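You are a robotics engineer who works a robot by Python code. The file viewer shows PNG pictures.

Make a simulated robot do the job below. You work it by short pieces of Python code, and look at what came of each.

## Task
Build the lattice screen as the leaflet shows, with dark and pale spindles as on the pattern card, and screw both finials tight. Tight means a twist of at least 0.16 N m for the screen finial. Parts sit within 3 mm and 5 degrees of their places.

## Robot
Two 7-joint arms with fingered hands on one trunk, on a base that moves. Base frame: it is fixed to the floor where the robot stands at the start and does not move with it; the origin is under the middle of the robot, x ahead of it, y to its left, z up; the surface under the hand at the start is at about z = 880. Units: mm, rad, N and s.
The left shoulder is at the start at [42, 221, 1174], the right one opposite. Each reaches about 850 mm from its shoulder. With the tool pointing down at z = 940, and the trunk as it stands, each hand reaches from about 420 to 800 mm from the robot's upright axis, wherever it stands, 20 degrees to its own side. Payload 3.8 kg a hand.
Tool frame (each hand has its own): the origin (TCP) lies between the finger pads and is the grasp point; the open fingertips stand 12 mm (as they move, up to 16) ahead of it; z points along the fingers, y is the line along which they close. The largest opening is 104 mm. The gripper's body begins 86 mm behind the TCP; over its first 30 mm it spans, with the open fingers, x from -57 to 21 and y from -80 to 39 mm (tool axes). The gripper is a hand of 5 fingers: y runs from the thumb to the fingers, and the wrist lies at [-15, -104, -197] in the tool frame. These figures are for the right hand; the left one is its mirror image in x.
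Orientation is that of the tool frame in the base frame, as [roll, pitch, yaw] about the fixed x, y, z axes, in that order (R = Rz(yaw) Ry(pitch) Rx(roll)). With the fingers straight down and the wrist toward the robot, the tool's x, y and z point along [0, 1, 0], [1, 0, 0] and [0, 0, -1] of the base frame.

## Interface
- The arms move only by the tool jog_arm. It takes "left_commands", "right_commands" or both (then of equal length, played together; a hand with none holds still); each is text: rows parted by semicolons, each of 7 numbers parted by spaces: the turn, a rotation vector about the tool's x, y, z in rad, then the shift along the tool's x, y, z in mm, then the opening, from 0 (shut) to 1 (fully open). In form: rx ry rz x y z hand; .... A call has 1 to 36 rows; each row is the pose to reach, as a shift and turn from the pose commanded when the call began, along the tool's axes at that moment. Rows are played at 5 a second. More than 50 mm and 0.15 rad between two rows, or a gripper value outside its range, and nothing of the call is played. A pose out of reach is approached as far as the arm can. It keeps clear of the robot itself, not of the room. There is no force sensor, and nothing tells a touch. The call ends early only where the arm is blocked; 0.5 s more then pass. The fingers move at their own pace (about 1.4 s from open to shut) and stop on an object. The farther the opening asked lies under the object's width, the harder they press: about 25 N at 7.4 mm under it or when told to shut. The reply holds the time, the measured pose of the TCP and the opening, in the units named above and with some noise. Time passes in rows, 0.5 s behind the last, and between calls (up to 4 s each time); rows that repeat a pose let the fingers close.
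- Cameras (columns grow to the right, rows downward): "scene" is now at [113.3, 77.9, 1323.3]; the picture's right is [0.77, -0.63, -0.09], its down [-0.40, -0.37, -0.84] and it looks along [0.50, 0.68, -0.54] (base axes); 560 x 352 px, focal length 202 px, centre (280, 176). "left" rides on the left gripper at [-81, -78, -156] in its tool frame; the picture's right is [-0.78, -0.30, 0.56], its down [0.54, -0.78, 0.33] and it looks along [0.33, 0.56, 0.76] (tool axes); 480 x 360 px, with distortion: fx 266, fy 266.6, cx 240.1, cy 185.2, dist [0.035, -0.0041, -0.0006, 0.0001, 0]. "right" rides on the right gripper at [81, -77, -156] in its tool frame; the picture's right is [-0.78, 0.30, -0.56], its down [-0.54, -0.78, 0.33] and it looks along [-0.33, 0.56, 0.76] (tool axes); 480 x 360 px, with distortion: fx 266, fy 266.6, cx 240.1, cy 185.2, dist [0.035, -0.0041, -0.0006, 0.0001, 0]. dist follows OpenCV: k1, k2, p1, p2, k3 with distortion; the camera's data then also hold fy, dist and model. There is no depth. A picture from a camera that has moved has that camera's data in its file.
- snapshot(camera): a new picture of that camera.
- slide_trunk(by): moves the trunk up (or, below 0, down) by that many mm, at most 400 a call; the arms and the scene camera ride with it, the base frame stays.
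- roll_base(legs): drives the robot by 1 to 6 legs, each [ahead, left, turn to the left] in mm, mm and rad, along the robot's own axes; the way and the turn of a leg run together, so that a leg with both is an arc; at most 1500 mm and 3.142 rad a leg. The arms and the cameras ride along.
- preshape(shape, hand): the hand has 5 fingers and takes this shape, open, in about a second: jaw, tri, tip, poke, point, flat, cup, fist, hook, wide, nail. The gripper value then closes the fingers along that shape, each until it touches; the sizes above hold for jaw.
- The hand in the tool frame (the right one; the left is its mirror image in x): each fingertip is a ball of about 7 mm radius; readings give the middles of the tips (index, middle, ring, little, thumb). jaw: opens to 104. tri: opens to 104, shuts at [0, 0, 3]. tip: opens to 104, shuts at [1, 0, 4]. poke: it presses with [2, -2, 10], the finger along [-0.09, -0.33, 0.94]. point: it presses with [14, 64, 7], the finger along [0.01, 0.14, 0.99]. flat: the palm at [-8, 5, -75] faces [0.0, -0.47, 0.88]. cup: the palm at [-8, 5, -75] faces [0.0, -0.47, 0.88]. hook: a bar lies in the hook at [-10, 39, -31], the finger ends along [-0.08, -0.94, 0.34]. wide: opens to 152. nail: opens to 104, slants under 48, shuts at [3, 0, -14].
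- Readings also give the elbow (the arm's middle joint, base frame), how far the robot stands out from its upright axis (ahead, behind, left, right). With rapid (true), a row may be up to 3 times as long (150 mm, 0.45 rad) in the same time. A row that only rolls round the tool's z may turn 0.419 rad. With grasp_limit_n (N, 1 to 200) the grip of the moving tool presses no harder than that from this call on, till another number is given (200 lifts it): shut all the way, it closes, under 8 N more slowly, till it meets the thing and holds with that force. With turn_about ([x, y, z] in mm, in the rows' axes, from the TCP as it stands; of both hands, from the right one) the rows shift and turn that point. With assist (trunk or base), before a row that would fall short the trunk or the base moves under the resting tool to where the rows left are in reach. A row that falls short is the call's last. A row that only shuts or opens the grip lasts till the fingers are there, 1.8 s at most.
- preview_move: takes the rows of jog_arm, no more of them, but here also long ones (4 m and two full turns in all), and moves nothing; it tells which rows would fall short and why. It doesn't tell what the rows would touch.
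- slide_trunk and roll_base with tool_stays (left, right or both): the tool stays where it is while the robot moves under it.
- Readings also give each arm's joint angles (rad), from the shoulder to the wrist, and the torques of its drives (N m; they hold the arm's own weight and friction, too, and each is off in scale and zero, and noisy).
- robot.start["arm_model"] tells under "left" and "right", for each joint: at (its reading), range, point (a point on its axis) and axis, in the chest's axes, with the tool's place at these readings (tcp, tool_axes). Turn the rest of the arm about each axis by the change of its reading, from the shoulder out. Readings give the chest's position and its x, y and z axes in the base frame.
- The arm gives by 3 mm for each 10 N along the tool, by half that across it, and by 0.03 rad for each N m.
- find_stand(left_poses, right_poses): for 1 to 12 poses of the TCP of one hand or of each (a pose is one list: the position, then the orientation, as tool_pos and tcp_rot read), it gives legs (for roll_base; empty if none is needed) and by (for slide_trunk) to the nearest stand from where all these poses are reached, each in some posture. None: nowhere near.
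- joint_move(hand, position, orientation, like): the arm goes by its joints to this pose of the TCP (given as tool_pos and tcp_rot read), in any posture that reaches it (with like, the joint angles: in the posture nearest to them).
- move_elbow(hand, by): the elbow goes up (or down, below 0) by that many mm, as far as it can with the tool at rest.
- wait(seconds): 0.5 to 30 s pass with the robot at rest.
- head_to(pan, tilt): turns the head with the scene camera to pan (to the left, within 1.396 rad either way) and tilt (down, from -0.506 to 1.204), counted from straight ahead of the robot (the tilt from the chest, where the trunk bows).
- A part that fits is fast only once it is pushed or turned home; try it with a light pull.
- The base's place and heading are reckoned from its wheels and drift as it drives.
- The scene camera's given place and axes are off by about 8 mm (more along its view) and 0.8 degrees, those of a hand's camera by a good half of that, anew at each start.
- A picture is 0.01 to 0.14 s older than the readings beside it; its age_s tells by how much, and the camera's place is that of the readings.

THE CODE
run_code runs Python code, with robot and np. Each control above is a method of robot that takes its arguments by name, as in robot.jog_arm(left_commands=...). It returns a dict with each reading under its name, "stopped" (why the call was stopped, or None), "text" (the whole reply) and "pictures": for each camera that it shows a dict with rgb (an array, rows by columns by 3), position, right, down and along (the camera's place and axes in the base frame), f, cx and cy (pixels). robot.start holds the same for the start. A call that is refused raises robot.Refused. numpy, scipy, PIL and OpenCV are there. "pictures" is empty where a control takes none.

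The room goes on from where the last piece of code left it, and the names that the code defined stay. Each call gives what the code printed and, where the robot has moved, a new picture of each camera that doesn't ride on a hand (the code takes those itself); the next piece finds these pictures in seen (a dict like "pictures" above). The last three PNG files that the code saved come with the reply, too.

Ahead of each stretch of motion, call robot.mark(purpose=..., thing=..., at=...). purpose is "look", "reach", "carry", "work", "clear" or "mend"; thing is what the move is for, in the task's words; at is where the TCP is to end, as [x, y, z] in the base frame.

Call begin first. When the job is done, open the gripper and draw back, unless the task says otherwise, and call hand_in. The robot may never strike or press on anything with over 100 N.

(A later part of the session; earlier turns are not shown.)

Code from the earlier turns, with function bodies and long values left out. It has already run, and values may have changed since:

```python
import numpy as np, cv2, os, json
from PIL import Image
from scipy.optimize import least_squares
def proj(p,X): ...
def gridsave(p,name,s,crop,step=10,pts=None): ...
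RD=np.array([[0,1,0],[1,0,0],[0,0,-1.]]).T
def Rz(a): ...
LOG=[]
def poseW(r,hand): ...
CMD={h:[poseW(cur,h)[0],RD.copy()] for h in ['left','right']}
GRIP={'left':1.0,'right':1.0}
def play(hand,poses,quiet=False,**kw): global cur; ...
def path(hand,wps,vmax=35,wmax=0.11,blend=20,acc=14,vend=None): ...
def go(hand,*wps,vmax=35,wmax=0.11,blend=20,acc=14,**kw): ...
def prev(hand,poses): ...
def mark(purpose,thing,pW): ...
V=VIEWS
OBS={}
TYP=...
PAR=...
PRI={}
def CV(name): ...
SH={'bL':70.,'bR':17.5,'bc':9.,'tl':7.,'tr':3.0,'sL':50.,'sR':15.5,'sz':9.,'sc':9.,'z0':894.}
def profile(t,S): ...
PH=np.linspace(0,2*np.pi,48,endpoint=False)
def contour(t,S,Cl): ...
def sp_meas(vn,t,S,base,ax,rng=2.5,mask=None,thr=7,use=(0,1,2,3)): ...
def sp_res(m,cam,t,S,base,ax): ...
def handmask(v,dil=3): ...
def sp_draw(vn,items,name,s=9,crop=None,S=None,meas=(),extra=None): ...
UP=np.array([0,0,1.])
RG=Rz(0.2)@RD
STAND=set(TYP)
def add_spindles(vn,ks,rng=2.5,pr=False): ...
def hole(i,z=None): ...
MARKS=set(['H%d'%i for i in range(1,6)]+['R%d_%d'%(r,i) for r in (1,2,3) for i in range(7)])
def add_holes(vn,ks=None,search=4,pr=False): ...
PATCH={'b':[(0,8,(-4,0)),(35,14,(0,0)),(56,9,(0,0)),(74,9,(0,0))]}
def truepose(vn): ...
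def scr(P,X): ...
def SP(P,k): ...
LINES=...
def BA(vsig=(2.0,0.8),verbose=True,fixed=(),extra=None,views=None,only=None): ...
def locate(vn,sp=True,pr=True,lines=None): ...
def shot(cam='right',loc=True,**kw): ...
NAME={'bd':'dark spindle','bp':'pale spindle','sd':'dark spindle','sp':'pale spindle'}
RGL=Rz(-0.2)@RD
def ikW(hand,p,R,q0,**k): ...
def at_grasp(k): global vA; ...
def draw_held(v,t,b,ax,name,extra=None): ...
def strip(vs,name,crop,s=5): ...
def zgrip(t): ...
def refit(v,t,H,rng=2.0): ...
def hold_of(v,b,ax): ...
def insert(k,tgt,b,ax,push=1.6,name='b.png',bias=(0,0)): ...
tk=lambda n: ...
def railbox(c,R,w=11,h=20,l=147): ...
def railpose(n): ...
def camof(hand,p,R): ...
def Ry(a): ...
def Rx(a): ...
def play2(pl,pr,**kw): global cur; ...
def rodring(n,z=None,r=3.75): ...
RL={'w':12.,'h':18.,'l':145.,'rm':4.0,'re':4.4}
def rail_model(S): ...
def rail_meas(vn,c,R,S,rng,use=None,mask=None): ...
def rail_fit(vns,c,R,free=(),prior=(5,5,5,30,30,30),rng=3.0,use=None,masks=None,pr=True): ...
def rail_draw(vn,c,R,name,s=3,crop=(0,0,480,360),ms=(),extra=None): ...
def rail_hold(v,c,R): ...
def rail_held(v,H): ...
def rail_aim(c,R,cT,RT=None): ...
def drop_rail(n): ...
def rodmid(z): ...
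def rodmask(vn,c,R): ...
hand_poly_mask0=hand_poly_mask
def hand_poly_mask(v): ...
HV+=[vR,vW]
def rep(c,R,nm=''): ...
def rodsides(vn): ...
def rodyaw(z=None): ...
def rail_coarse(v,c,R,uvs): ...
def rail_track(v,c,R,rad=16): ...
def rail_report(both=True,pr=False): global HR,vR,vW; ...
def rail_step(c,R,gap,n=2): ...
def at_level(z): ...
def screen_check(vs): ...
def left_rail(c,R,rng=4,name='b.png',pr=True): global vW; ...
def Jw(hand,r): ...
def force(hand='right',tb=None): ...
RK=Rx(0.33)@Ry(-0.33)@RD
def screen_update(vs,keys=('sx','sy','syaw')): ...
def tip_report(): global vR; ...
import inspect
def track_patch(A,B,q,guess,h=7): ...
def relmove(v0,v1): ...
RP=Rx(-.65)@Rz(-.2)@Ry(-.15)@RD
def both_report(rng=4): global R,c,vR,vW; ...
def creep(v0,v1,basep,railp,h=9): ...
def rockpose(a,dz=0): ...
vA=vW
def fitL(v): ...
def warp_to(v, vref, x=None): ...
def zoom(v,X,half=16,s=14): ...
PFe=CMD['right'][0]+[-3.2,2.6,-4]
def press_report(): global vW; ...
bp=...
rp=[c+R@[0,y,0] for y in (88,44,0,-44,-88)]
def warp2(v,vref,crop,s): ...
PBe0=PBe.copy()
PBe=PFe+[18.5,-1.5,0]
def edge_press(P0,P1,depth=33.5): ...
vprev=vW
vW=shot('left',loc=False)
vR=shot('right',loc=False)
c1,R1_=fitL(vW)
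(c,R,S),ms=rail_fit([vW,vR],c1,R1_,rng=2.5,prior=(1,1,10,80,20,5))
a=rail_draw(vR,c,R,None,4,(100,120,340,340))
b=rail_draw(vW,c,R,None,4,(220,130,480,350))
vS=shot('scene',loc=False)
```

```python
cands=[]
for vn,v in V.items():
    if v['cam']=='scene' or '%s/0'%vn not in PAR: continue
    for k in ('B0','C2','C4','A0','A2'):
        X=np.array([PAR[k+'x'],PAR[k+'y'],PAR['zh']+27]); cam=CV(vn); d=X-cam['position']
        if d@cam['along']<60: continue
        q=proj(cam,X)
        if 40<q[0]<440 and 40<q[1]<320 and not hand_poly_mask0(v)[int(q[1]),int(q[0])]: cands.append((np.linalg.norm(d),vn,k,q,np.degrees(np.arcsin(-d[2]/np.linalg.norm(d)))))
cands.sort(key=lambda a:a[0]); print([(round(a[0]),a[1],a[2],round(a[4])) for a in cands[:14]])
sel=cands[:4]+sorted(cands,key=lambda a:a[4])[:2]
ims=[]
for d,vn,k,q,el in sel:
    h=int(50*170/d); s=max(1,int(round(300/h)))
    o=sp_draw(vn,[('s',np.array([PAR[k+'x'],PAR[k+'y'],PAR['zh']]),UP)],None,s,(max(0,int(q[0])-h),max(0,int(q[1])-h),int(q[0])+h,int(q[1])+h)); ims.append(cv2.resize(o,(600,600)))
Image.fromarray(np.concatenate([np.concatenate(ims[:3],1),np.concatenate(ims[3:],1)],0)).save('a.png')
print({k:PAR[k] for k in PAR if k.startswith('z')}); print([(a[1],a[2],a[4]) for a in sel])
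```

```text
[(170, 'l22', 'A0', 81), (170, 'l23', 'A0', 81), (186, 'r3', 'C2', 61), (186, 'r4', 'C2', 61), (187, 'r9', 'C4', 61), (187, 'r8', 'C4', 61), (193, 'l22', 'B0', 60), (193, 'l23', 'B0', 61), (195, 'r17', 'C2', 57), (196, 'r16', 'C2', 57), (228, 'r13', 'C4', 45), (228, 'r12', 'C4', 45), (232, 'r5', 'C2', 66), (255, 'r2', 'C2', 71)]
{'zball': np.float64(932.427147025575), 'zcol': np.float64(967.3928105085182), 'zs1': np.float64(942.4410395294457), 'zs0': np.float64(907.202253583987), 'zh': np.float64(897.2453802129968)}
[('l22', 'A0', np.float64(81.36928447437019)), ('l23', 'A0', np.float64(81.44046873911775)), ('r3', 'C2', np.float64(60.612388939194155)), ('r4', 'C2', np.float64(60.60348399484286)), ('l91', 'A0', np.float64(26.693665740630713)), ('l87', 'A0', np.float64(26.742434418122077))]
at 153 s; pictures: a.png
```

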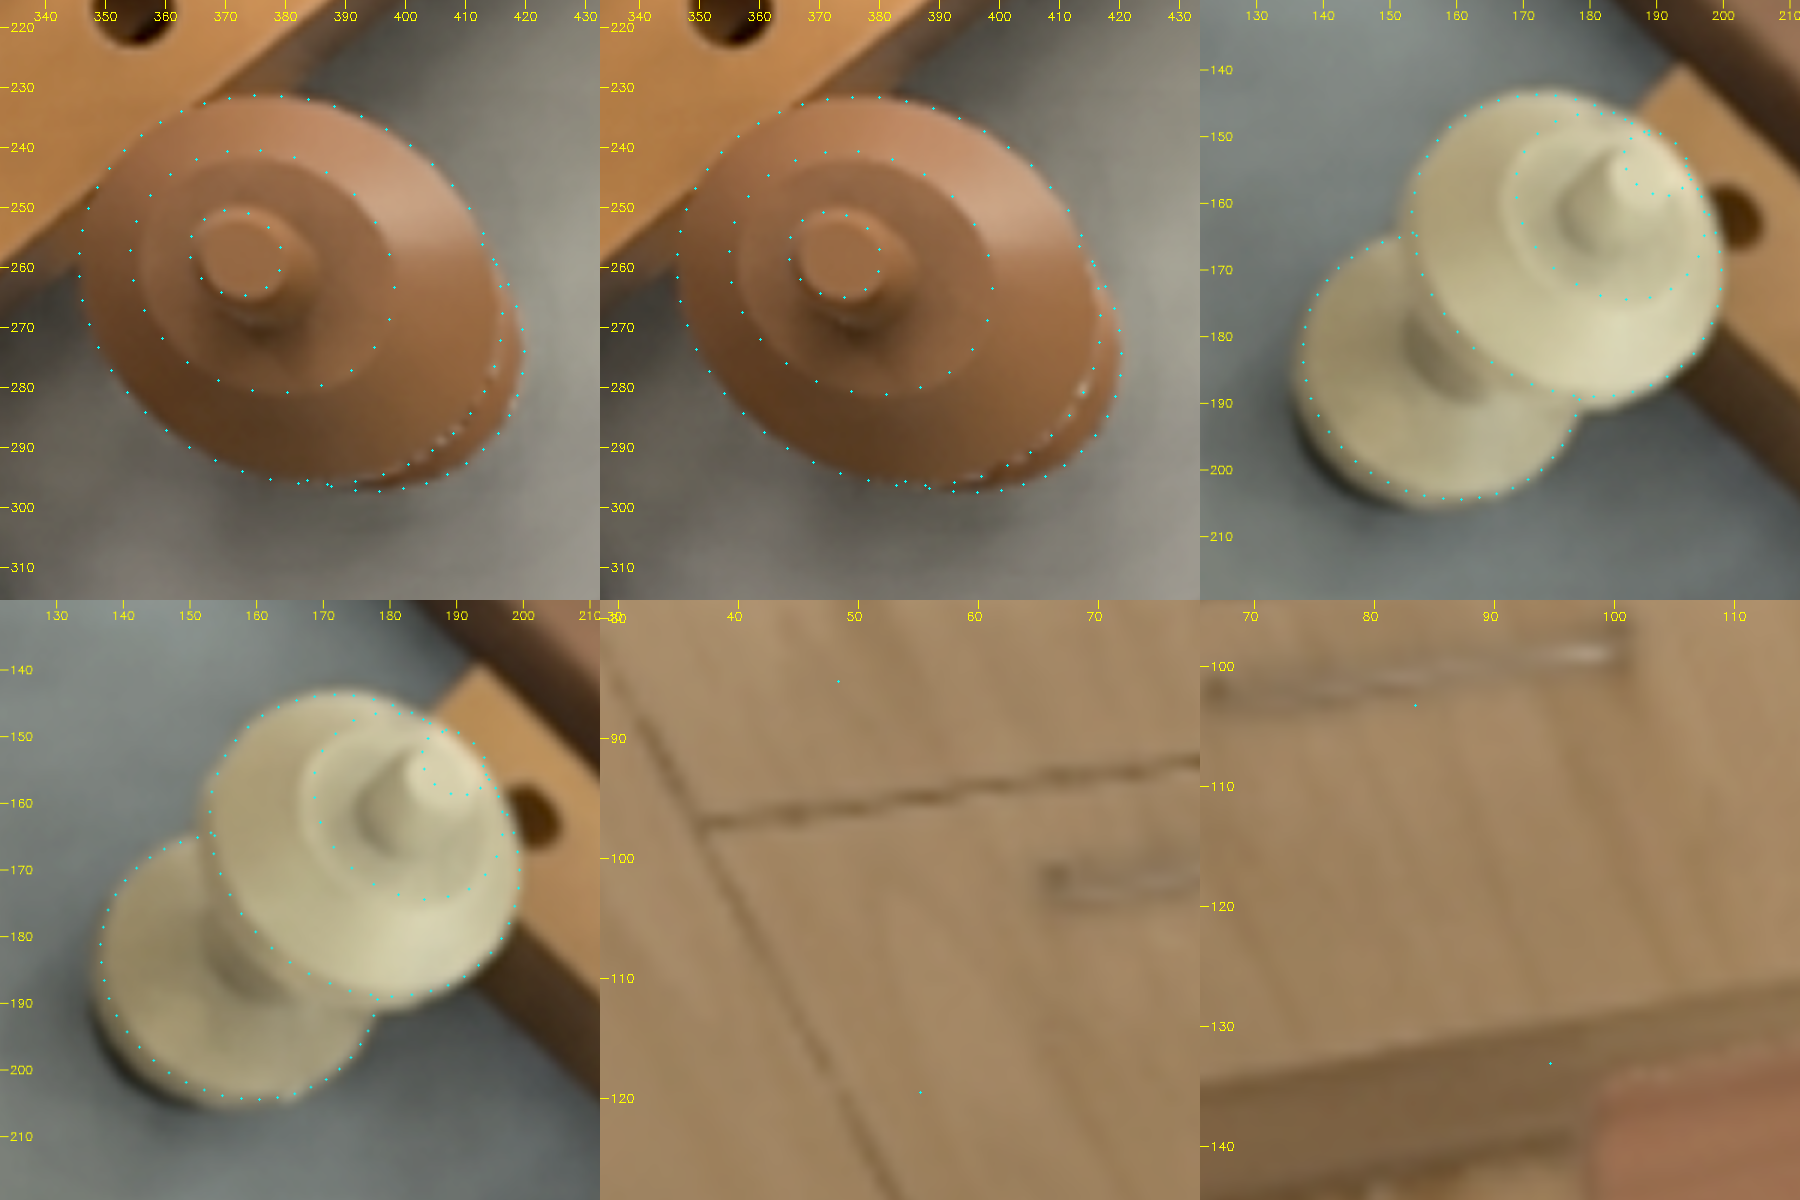

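```python
ims=[]
for vn,k in (('r13','C4'),('r12','C4'),('r17','C2'),(vS,'A0'),(vS,'B0'),(vS,'C2')):
    X=np.array([PAR[k+'x'],PAR[k+'y'],PAR['zh']+27]); cam=CV(vn); q=proj(cam,X); d=np.linalg.norm(X-cam['position']); h=42*cam['f']/d if np.isscalar(cam['f']) else 40
    s=600/(2*h); M=np.array([[s,0,-(q[0]-h)*s],[0,s,-(q[1]-h)*s]]); o=cv2.warpAffine(V[vn]['rgb'],M,(600,600),flags=cv2.INTER_CUBIC)
    ims.append(np.clip(255*(o/255.)**0.8,0,255).astype(np.uint8))
Image.fromarray(np.concatenate([np.concatenate(ims[:3],1),np.concatenate(ims[3:],1)],0)).save('a.png')
Image.fromarray(cv2.resize(V['r73']['rgb'][30:170,220:440],None,fx=6,fy=6,interpolation=cv2.INTER_CUBIC)).save('b.png')
Image.fromarray(cv2.resize(V[vW]['rgb'][0:190,320:480],None,fx=6,fy=6,interpolation=cv2.INTER_CUBIC)).save('c.png')
```

```text
at 153 s; pictures: a.png, b.png, c.png
```

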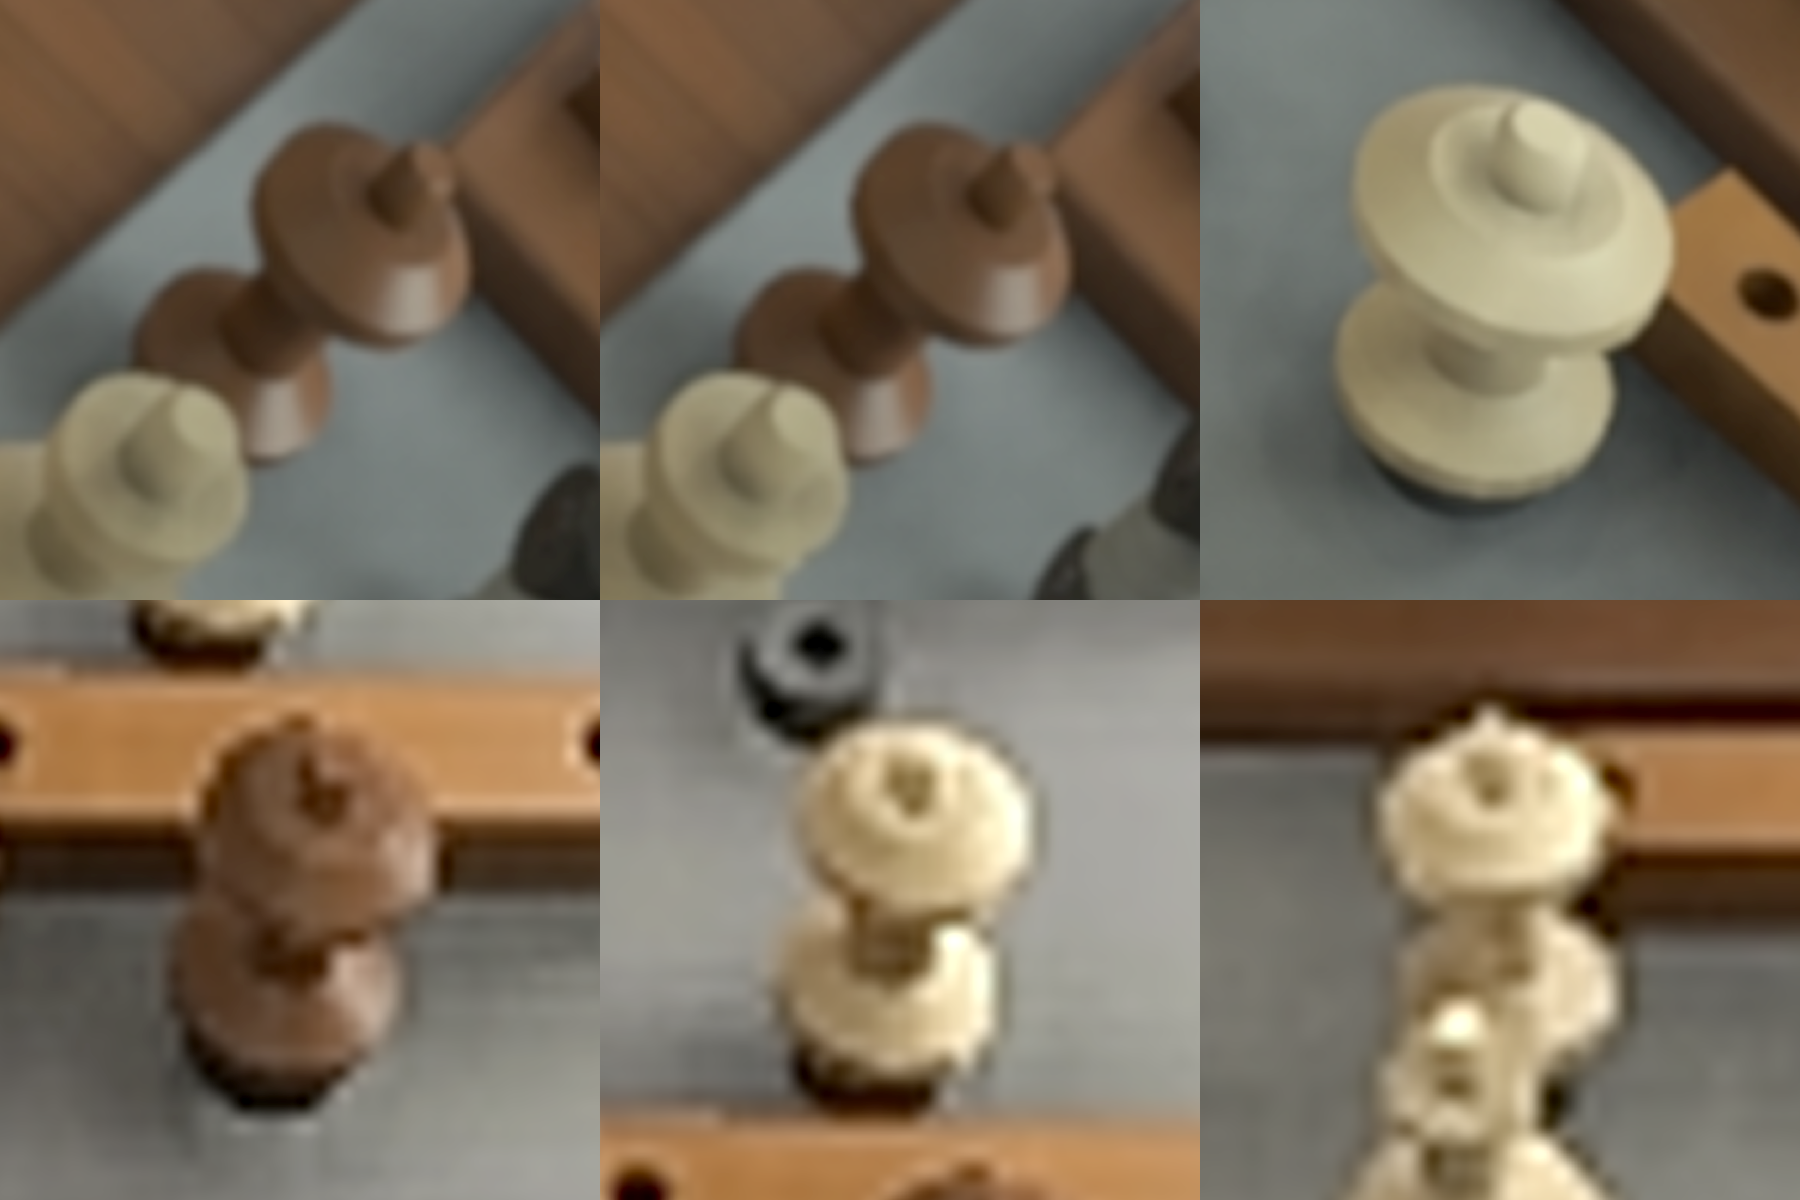

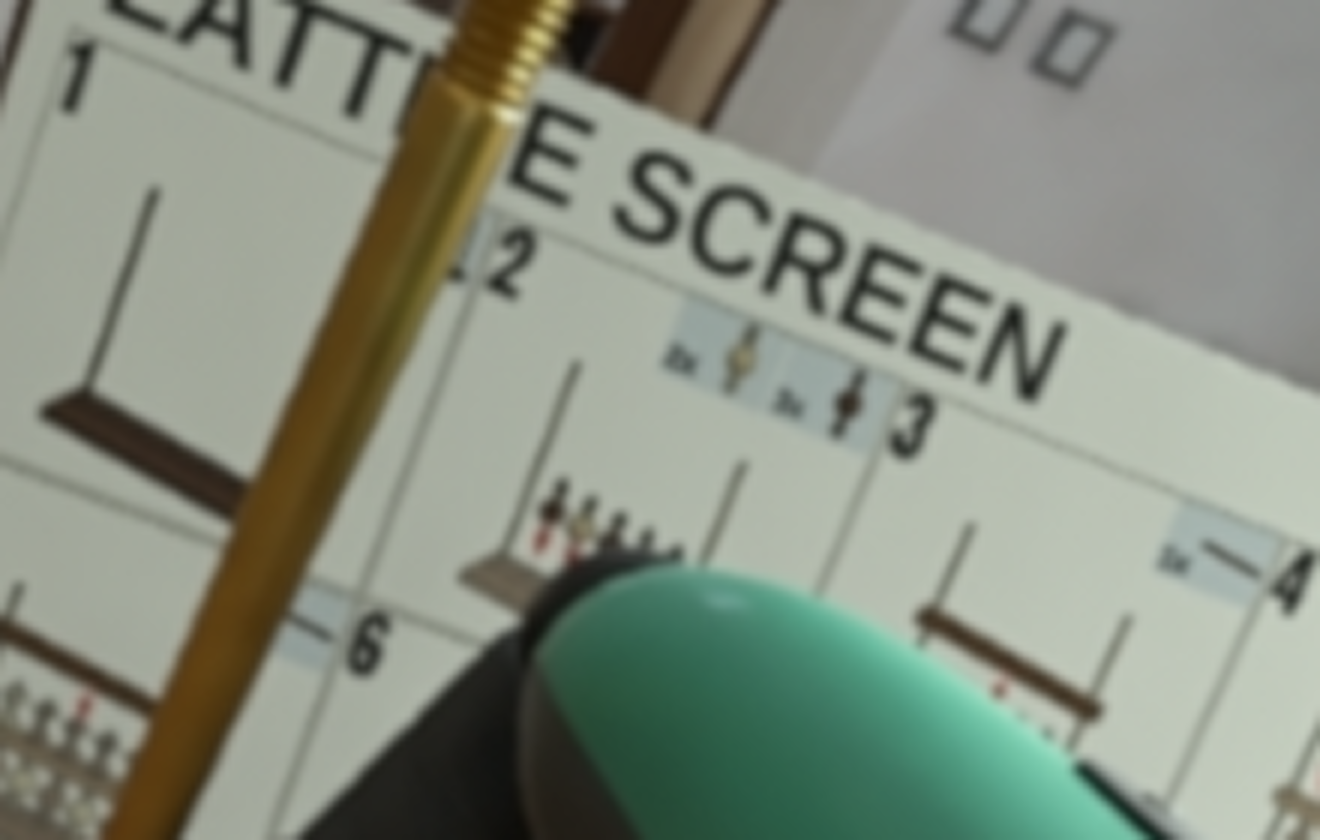

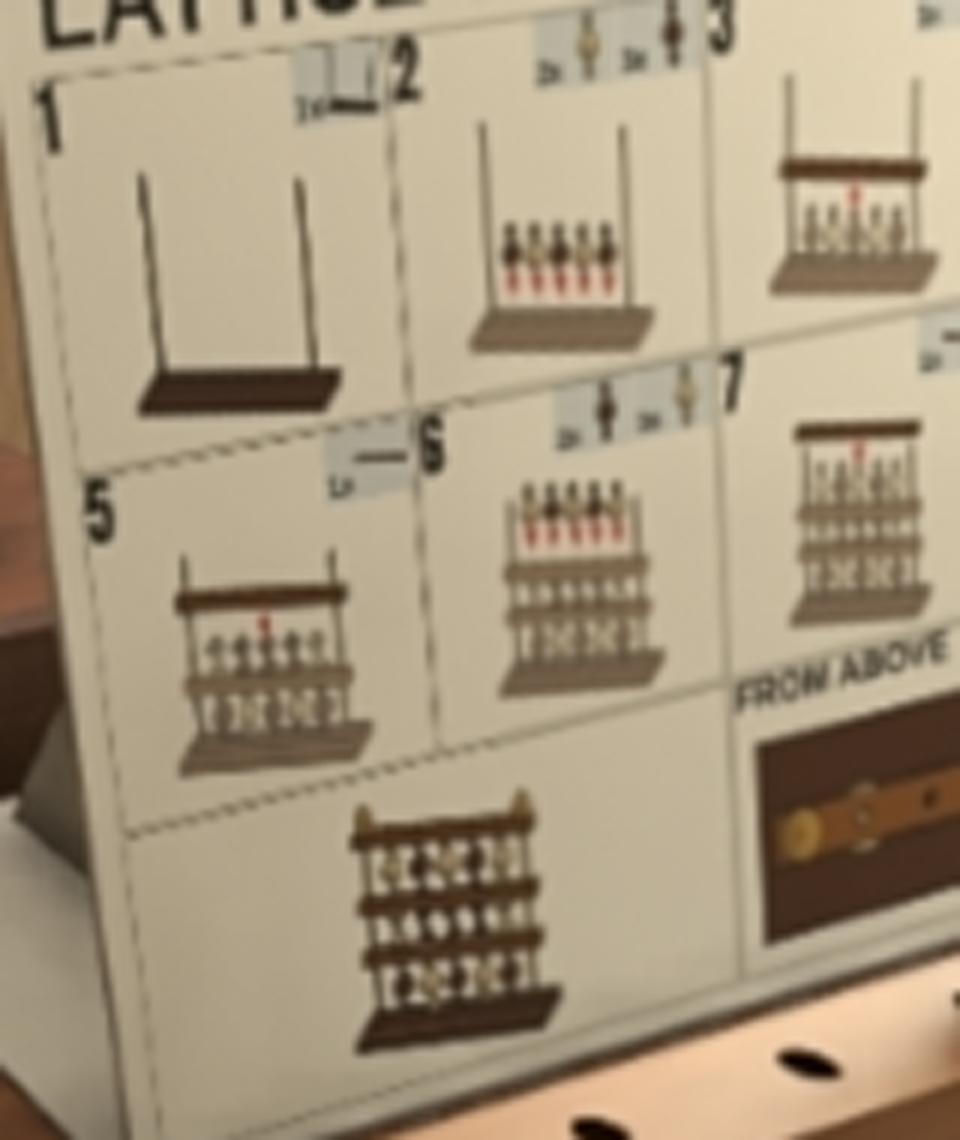

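```python
SP4=SP
def SP(P,k):
    if k[0]=='Q':
        n=k[:2];i=int(k[3]); o=[2*P['p']+P['e'],2*P['p'],P['p'],0,-P['p'],-2*P['p'],-2*P['p']-P['e']][i]
        return scr(P,[P[n+'x']-o*P[n+'a']/1e3,P[n+'y']+o,P['sz']+P[n+'z']])
    return SP4(P,k)
for k,v_,s_ in (('Q1x',0,.5),('Q1y',0,.5),('Q1a',0,3),('Q1z',89.9,.3)): PAR[k]=v_; PRI[k]=(v_,s_)
def gpose(k): return np.array([PAR[k+'x']+1.0,PAR[k+'y'],PAR['zball']+3.7 if TYP[k][0]=='b' else 944.8])
PATCH['s']=[(9,10,(-8,6)),(27,9,(-6,4)),(45,13,(-3,-3)),(58,10,(0,-1))]
qR=np.array([1.2,0.6,-1.4,1.8,-2.1,1.1,-1.7]); qL=np.array([1.2,0.6,-1.4,1.8,2.1,-1.1,-1.2])
print([(j['range']) for j in robot.start['arm_model']['right']['joints']] if 'joints' in robot.start['arm_model']['right'] else robot.start['arm_model']['right'])
for r in LOG:
    if r['left_shape']=='tri' and poseW(r,'left')[0][2]<1000: print('L',poseW(r,'left')[0],r['left_joint angles'])
for r in LOG[::4]:
    if r['right_shape']=='tri' and poseW(r,'right')[0][2]<1000: print('R',poseW(r,'right')[0],r['right_joint angles'])
```

```text
{'at': [1.96873, 0.20316, -1.2596, 1.76575, -1.88496, 1.85616, -1.6804], 'range': [[-1.15192, 2.96706], [-0.40143, 2.56563], [-2.56563, 2.56563], [0.03491, 2.51327], [-2.86234, 2.86234], [-2.00713, 2.00713], [-3.00197, 3.00197]], 'point': [[39.7, -152.2, 0.2], [39.7, -221.3, 0.2], [118.8, -238.9, 33.5], [305.1, -252.6, 121.6], [319.3, -153.0, 163.7], [293.0, 59.7, 225.4], [330.8, 59.7, 185.5]], 'axis': [[0.0, -1.0, -0.0001], [0.3877, 0.0001, -0.9218], [0.9029, -0.2017, 0.3797], [-0.426, -0.3001, 0.8535], [-0.1178, 0.9538, 0.2765], [-0.7215, 0.1091, -0.6837], [0.6878, 0.0002, -0.7259]], 'slides': [False, False, False, False, False, False, False], 'tcp': [419.0, 74.8, 41.1], 'tool_axes': [[-0.0003, 1.0, 0.0], [0.9937, 0.0003, 0.1125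], [0.1125, 0.0001, -0.9937]]}
L [441.89 -21.06 934.2 ] [1.66, 0.504, -1.726, 2.042, 0.845, -1.323, 1.471]
L [442.04 -20.89 934.5 ] [1.662, 0.506, -1.726, 2.042, 0.845, -1.323, 1.471]
L [626.24 -87.85 976.3 ] [1.696, 0.054, -1.634, 1.066, 1.119, -1.115, 0.934]
L [619.85 -88.04 974.2 ] [1.691, 0.175, -1.696, 1.339, 0.843, -1.049, 1.218]
L [623.56 -85.55 955.9 ] [1.667, 0.166, -1.721, 1.309, 0.831, -1.011, 1.227]
L [622.57 -85.37 959.  ] [1.67, 0.171, -1.71, 1.318, 0.84, -1.016, 1.225]
R [509.79 -22.49 936.8 ] [1.635, 0.611, -1.62, 1.915, -2.243, 1.253, -1.918]
R [625.03  88.62 955.4 ] [1.655, 0.082, -1.58, 1.121, -2.117, 1.129, -2.176]
R [624.77  45.82 978.1 ] [1.703, 0.229, -1.578, 1.262, -2.059, 1.148, -2.196]
R [438.77  95.84 937.5 ] [1.682, 0.262, -1.681, 1.888, -2.253, 1.401, -1.62]
R [508.23 -80.38 936.8 ] [1.632, 0.803, -1.623, 1.997, -2.217, 1.182, -2.007]
R [624.56 -40.47 953.6 ] [1.649, 0.452, -1.573, 1.396, -2.058, 1.119, -2.286]
at 153 s; pictures: none, as the robot has not moved
```

```python
qRg=np.array([1.635,0.611,-1.62,1.915,-2.243,1.253,-1.918]); qLg=np.array([1.66,0.504,-1.726,2.042,0.845,-1.323,1.471])
def tst(h,nm,p,R_):
    q,ep,er,mg=ikW(h,p,R_,qRg if h=='right' else qLg); print(h,nm,np.round(p),np.round(q,2),'err %.1f margin %.2f'%(ep,mg))
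for k in ('C2','C4','A2','A0','A1','A3','A4','B2','B4'): tst('right',k,gpose(k),RG)
for k in ('B0','A4','B4','B2'): tst('left',k,gpose(k),RGL)
for z in (1053,1100,1119,1165):
    for i in (1,4): tst('right','H%d'%i,hole(i,z),RG)
    tst('left','H5',hole(5,z),RGL)
tst('left','park',np.array([470,380,1080.]),RGL)
```

```text
right C2 [509.  37. 945.] [ 1.73  0.4  -1.76  1.78 -2.19  1.19 -1.79] err 0.0 margin 0.67
right C4 [508. 155. 945.] [ 1.73  0.01 -1.77  1.43 -2.13  1.21 -1.75] err 0.0 margin 0.41
right A2 [369.  35. 945.] [ 1.83  0.43 -1.85  2.24 -2.25  1.38 -1.4 ] err 0.0 margin 0.28
right A0 [371. -82. 945.] [ 1.64  0.95 -1.73  2.46 -2.37  1.35 -1.7 ] err 4.3 margin 0.05
right A1 [370. -24. 936.] [ 1.73  0.68 -1.82  2.37 -2.35  1.38 -1.52] err 0.0 margin 0.15
right A3 [369.  94. 936.] [ 1.84  0.2  -1.86  2.07 -2.2   1.37 -1.33] err 0.0 margin 0.44
right A4 [368. 153. 936.] [ 1.82 -0.   -1.83  1.88 -2.16  1.38 -1.33] err 0.0 margin 0.40
right B2 [439.  36. 936.] [ 1.74  0.44 -1.81  2.02 -2.26  1.28 -1.59] err 0.0 margin 0.49
right B4 [438. 154. 936.] [ 1.76  0.03 -1.81  1.68 -2.17  1.29 -1.53] err 0.0 margin 0.43
left B0 [441. -82. 945.] [ 1.64  0.31 -1.68  1.91  0.86 -1.39  1.5 ] err 0.0 margin 0.61
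left A4 [368. 153. 936.] [ 1.48  1.29 -1.62  2.46  0.75 -1.21  1.21] err 36.3 margin 0.05
left B4 [438. 154. 936.] [ 1.51  1.15 -1.6   2.3   0.84 -1.14  1.1 ] err 0.0 margin 0.22
left B2 [439.  36. 936.] [ 1.57  0.73 -1.65  2.17  0.8  -1.32  1.36] err 0.0 margin 0.34
right H1 [ 625.   89. 1053.] [ 1.84  0.05 -1.65  1.06 -1.88  1.16 -2.24] err 0.0 margin 0.45
right H4 [ 624.  -43. 1053.] [ 1.84  0.46 -1.64  1.4  -1.88  1.14 -2.31] err 0.0 margin 0.69
left H5 [ 624.  -87. 1053.] [ 1.75  0.07 -1.51  1.08  1.13 -1.23  0.88] err 0.0 margin 0.47
right H1 [ 625.   89. 1100.] [ 1.91  0.03 -1.62  1.01 -1.81  1.22 -2.3 ] err 0.0 margin 0.43
right H4 [ 624.  -43. 1100.] [ 1.91  0.44 -1.6   1.36 -1.81  1.21 -2.36] err 0.0 margin 0.64
left H5 [ 624.  -87. 1100.] [ 1.84  0.04 -1.49  1.03  1.21 -1.28  0.83] err 0.0 margin 0.45
right H1 [ 625.   89. 1119.] [ 1.94  0.02 -1.6   0.97 -1.79  1.24 -2.32] err 0.0 margin 0.42
right H4 [ 624.  -43. 1119.] [ 1.94  0.43 -1.59  1.33 -1.79  1.23 -2.38] err 0.0 margin 0.62
left H5 [ 624.  -87. 1119.] [ 1.87  0.03 -1.49  1.    1.24 -1.3   0.8 ] err 0.0 margin 0.43
right H1 [ 625.   89. 1165.] [ 2.01 -0.03 -1.57  0.87 -1.73  1.29 -2.4 ] err 0.0 margin 0.37
right H4 [ 624.  -43. 1165.] [ 2.    0.39 -1.56  1.25 -1.73  1.29 -2.44] err 0.0 margin 0.56
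left H5 [ 624.  -87. 1165.] [ 1.95 -0.01 -1.46  0.89  1.3  -1.34  0.73] err 0.0 margin 0.39
left park [ 470.  380. 1080.] [ 1.77  1.56 -1.42  1.95  1.54 -1.18  0.21] err 0.0 margin 0.56
at 153 s; pictures: none, as the robot has not moved
```

```python
PPARK=np.array([470,370,1080.])
G=gpose('C2'); p1=G+[0,-10,85]
mark('clear','rail',p1)
p0=CMD['right'][0]
rr=path('right',[(p0+[-3,-4,14],RK),(p0+[-75,-4,26],RK),(np.array([515,-70,1045.]),Rz(.1)@Rx(.12)@Ry(-.12)@RD),(p1,RG)],vmax=34,blend=22,acc=11)
p0=CMD['left'][0]
rl=path('left',[(p0+[-4,40,15],RP),(PPARK,RGL)],vmax=36,blend=22)
print(prev('left',rl)[:80],prev('right',rr)[:80])
play2(rl,rr)
mark('reach',NAME['sp'],G)
r=robot.preshape(shape='tri',hand='right'); cur=r; GRIP['right']=1.0
HAND='right'
cQ,RQ=c.copy(),R.copy()
v=shot('right',loc=False); V[v]['extra_mask']=rodmask(v,cQ,RQ); locate(v)
MARKS|={'Q1_%d'%i for i in range(1,6)}
print(add_holes(v,['Q1_%d'%i for i in range(1,6)],pr=True))
gridsave(V[v],'a.png',2.5,(0,0,480,360),20,proj(CV(v),np.array([SP(PAR,k) for (w,k) in OBS if w==v])));
print(NAME)
```

```text
every row is in reach
left fingertips at the last pose, as now bent (base frame) every row is in reach
right fingertips at the last pose, as now bent (base frame
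t 155.5 left at [ 469.75  369.85 1079.5 ] err [-0.25 -0.15 -0.5 ] rot [-4.63 -2.73  0.21] w 0.0
t 155.5 right at [ 510.3    27.19 1030.1 ] err [ 1.01 -0.    0.3 ] rot [ 3.6   2.35 -0.79] w 0.0
r105 n 30 med 0.07 [-0.39  0.57 -0.28 -0.8  -0.83  0.04] out []
r105 Q1_1 [-0.38 -0.4 ] r 3.92 con 96
r105 Q1_2 [-0.24 -0.36] r 3.90 con 94
['Q1_1', 'Q1_2']
{'bd': 'dark spindle', 'bp': 'pale spindle', 'sd': 'dark spindle', 'sp': 'pale spindle'}
at 156 s; pictures: scene, a.png
```

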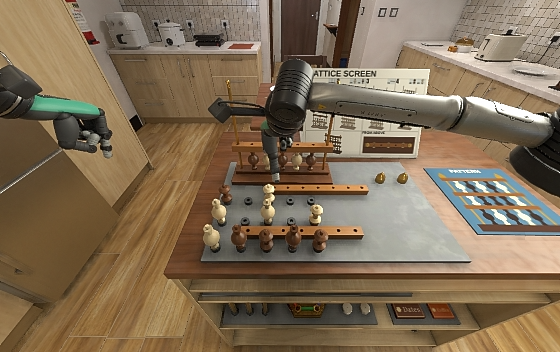

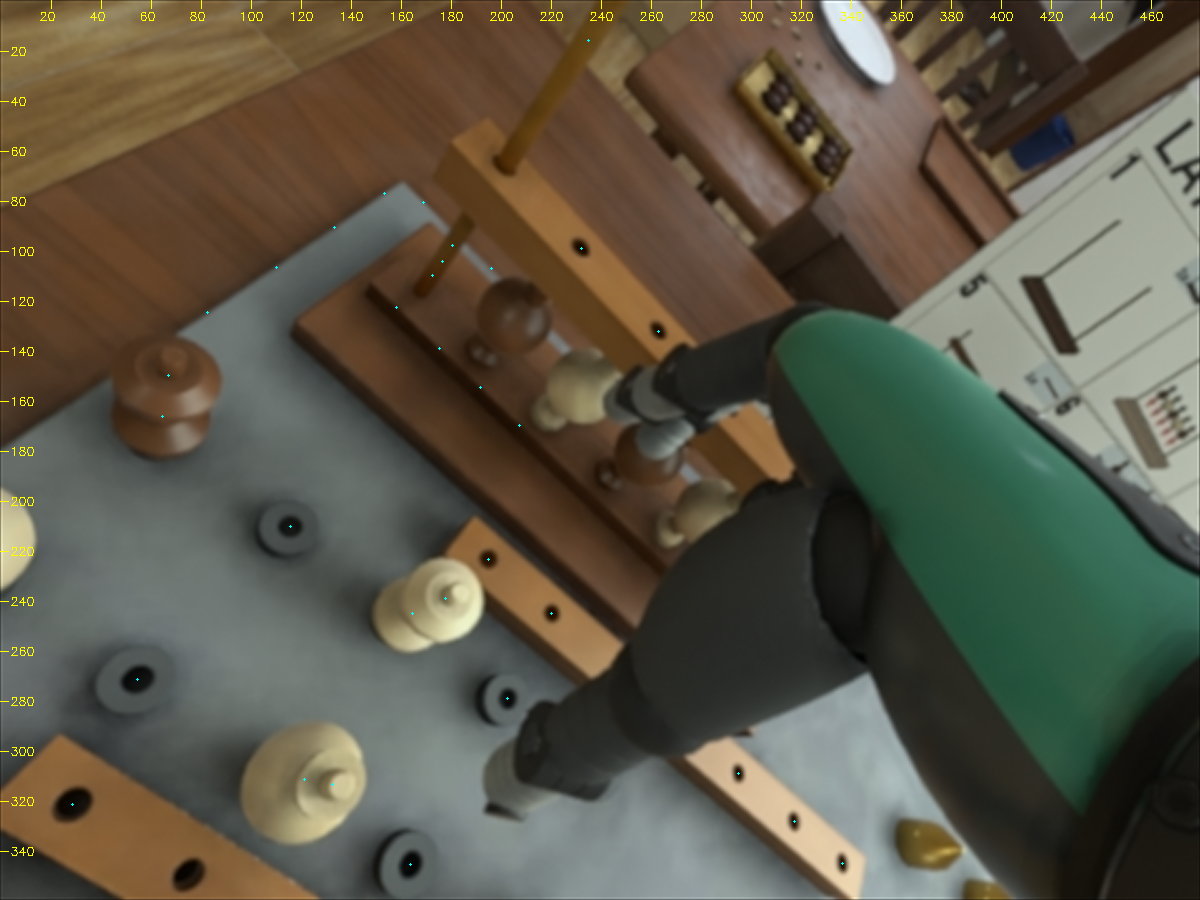

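```python
for vv in ('l102','r103'): add_holes(vv,['Q1_%d'%i for i in range(1,6)],pr=False)
SV=['l102','r103','r105']
BA(views=SV,only=['sx','sy','syaw','Q1x','Q1y','Q1a','Q1z'])
HV.append('r105')
go('right',(G+[0,0,40],RG,0.55),(G,RG,0.5),vmax=30,acc=11,blend=15)
d=at_grasp('C2')
draw_held(vA,'s',np.array([PAR['C2x'],PAR['C2y'],PAR['zh']]),UP,'a.png',np.array([truepose(vA)[0]+truepose(vA)[1]@np.array(t) for t in cur['right_fingertips']])); print(cur['right_fingertips'])
```

```text
sx=624.40(0.08)  sy=2.11(0.13)  syaw=-6.17(1.03)  Q1x=-0.15(0.14)  Q1y=-0.08(0.13)  Q1a=4.04(1.05)  Q1z=90.13(0.13)
l102 n 22 med 0.05 [ 1.03 -0.99  0.34  0.25  1.35  1.14] out []
r103 n 11 med 0.05 [-0.1  -0.35 -1.56 -0.28 -1.5  -0.83] out []
r105 n 32 med 0.09 [-0.86  0.19 -0.13 -0.91 -0.69 -0.06] out []
t 158.1 right at [509.13  37.16 944.2 ] err [-0.16 -0.03 -0.6 ] rot err mrad [-4.24  0.77 -1.8 ] w 45.7
r106 n 27 med 0.13 [-0.93  0.69  0.56  0.95 -0.41  0.63] out ['cB20']
C2 in tool [ 1.15 -0.85  0.71] track [ 0.08 -0.9  -1.65] seen
[[8.5, 30.8, 3.6], [-8.5, 31.4, 3.8], [-24.9, -6.8, -56.4], [-34.9, -8.6, -63.0], [1.1, -25.6, 2.1]]
at 158 s; pictures: scene, a.png
```

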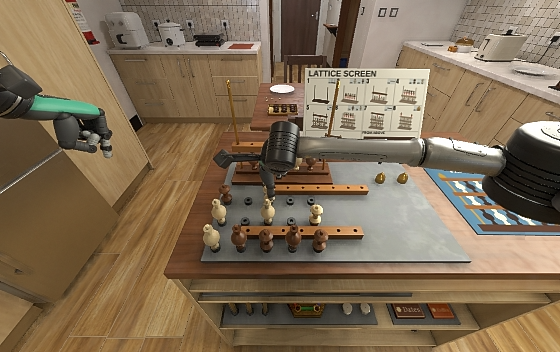

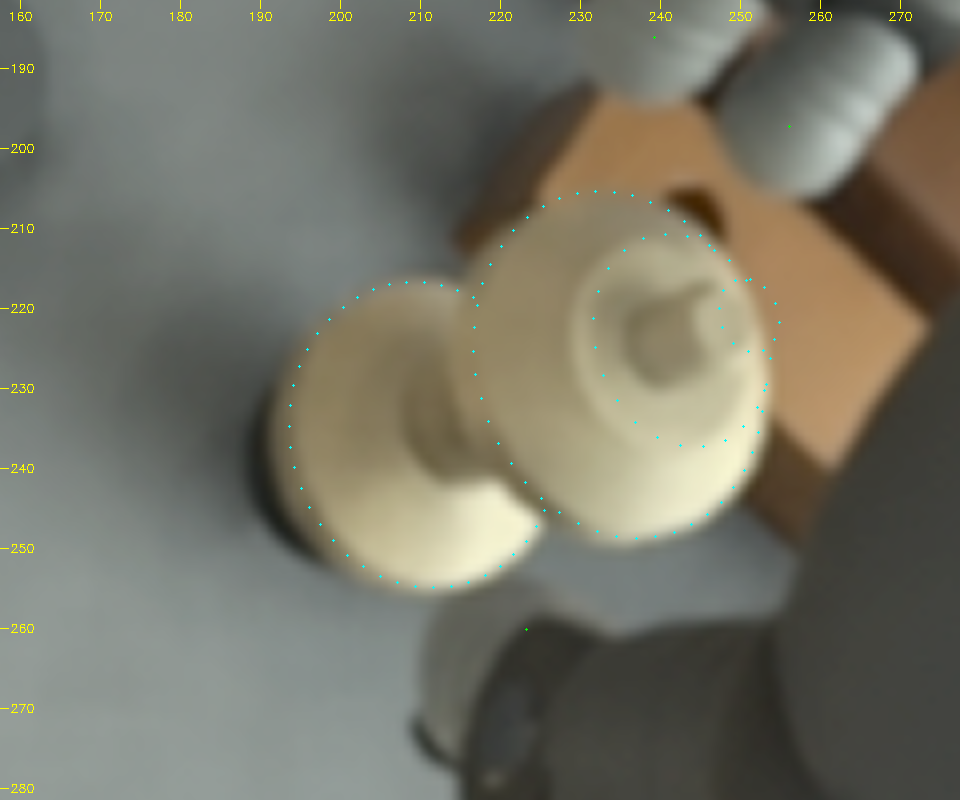

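```python
contour0=contour; profile0=profile
SH.update(sL=51.5,sz=8.5,sb=1.5)
def contour(t,S,Cl):
    if t=='b': return contour0(t,S,Cl)
    out=[];tg=[];ids=[]; a0=np.arctan2(Cl[1],Cl[0])
    def circ(z,r,i,step=1,band=0):
        ph=PH[::step]; zz=z-band*np.clip(np.cos(ph-a0)*6,-1,1); out.append(np.c_[r*np.cos(ph),r*np.sin(ph),zz]); tg.append(np.c_[-np.sin(ph),np.cos(ph),0*ph]); ids.extend([i]*len(ph))
    L=S['sL']; circ(L-S['sz'],S['sR'],0,1,S['sb']); circ(S['sz'],S['sR'],2,1,S['sb']); circ(L,S['sc'],1,2); circ(L+S['tl'],S['tr'],3,4)
    return np.vstack(out),np.vstack(tg),np.array(ids)
def profile(t,S):
    if t=='b': return profile0(t,S)
    L=S['sL']; half=[(-S['tl'],S['tr']),(-S['tl']+1.2,3.6),(-0.01,3.6),(0,S['sc']),(1,S['sc']),(S['sz']-S['sb'],S['sR']),(S['sz']+S['sb'],S['sR']),(S['sz']+S['sb']+7,6.5),(L/2,6)]
    a=np.array(half); b=a[::-1][1:].copy(); b[:,0]=L-b[:,0]; return np.vstack([a,b])
items=[(vA,'C2'),('r3','C2'),('r17','C2'),('r105','C2'),('r105','C4'),('r9','C4'),('r13','C4'),('l22','A0'),('l22','B0')]
keys=['sL','sz','sb','sR','sc']; ks=['C2','C4','A0','B0']
x=np.r_[[SH[k] for k in keys],np.zeros(8),0]
def un(x):
    S=dict(SH); S.update(zip(keys,x[:5])); return S,{k:np.array([PAR[k+'x']+x[5+2*i],PAR[k+'y']+x[6+2*i],PAR['zh']+x[-1]]) for i,k in enumerate(ks)}
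for it in range(3):
    S,Bs=un(x); ms=[sp_meas(v,'s',S,Bs[k],UP,rng=2.0 if it==0 else 1.5,mask=handmask(V[v]),use=(0,1,2,3)) for v,k in items]
    def f(x):
        S,Bs=un(x); return np.concatenate([sp_res(m,CV(v),'s',S,Bs[k],UP)*m['w'] for m,(v,k) in zip(ms,items)]+[x[5:13]*1.0,[x[-1]*3]])
    s=least_squares(f,x+1e-6,loss='cauchy',f_scale=0.3); x=s.x; print(np.round(x,2),np.median(np.abs(s.fun)))
S,Bs=un(x)
ims=[sp_draw(v,[('s',Bs[k],UP)],None,6,None,S) for v,k in items[:3]+items[5:8]]
ims=[cv2.resize(i,(600,540)) for i in ims]
Image.fromarray(np.concatenate([np.concatenate(ims[:3],1),np.concatenate(ims[3:],1)],0)).save('a.png')
```

```text
[      50.19        7.57        2.41       14.94 -1268031.72        0.05       -0.09        0.06       -0.03        0.1         0.06       -0.02        0.06
        0.16] 0.20505937496733867
[       50.25         7.51         2.47        14.94 -20288507.52         0.01        -0.08         0.04        -0.04         0.12         0.09        -0.09
         0.06         0.05] 0.17469068272315214
[ 5.02e+01  7.50e+00  2.48e+00  1.49e+01 -1.62e+08  1.00e-02 -8.00e-02  4.00e-02 -4.00e-02  1.20e-01  9.00e-02 -9.00e-02  6.00e-02  5.00e-02] 0.17169531340480865
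at 158 s; pictures: a.png
```

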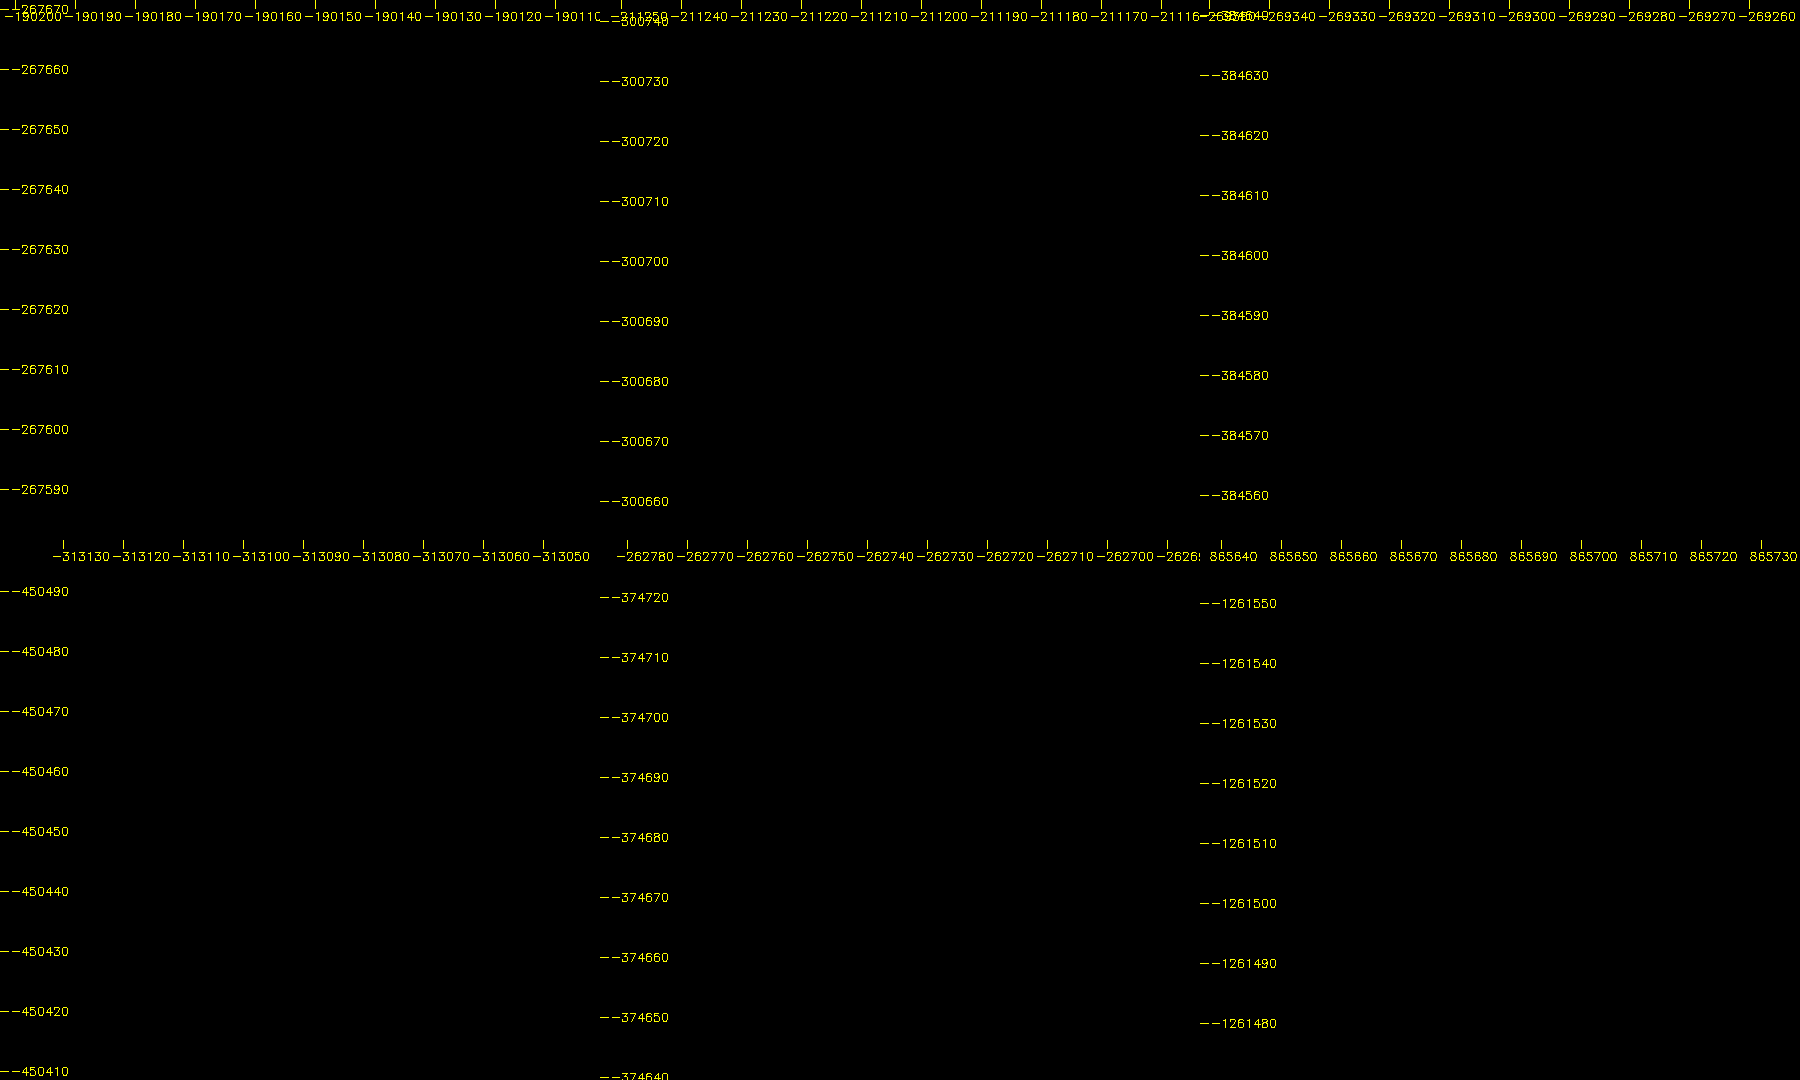

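```python
SH.update(sL=50.15,sz=7.5,sb=2.48,sR=14.95,sc=9.0)
PAR['zs1']=PAR['zh']+42.65; PAR['zs0']=PAR['zh']+7.5
sv={}
for (w,kk) in list(OBS):
    if kk[0]=='c' and TYP[kk[1:3]][0]=='s': sv.setdefault(w,set()).add(kk[1:3]); del OBS[(w,kk)]
for w,kk in sv.items():
    if V[w]['cam']!='scene': add_spindles(w,sorted(kk),2.0)
old={k:(PAR[k+'x'],PAR[k+'y']) for k in ('A0','A2','B0','C2','C4')}
vs=[w for w in sv if V[w]['cam']!='scene' and w in HV]
BA(views=[vA],only=[],verbose=True)
PATCH['s']=[(8,10,(-8,4)),(24,8,(-5,3)),(43,14,(-2,-3)),(54,9,(0,-1))]
ims=[sp_draw(v,[('s',np.array([PAR[k+'x'],PAR[k+'y'],PAR['zh']]),UP)],None,6,None) for v,k in items[:3]+items[5:8]]
ims=[cv2.resize(i,(600,540)) for i in ims]
Image.fromarray(np.concatenate([np.concatenate(ims[:3],1),np.concatenate(ims[3:],1)],0)).save('a.png')
p,R_=truepose(vA); print((SP(PAR,'cC20')-p)@R_)
```

```text
r106 n 27 med 0.11 [-0.98  0.5   0.57  0.92 -0.4   0.59] out ['cB20']
[ 1.16 -0.84  3.24]
at 158 s; pictures: a.png
```

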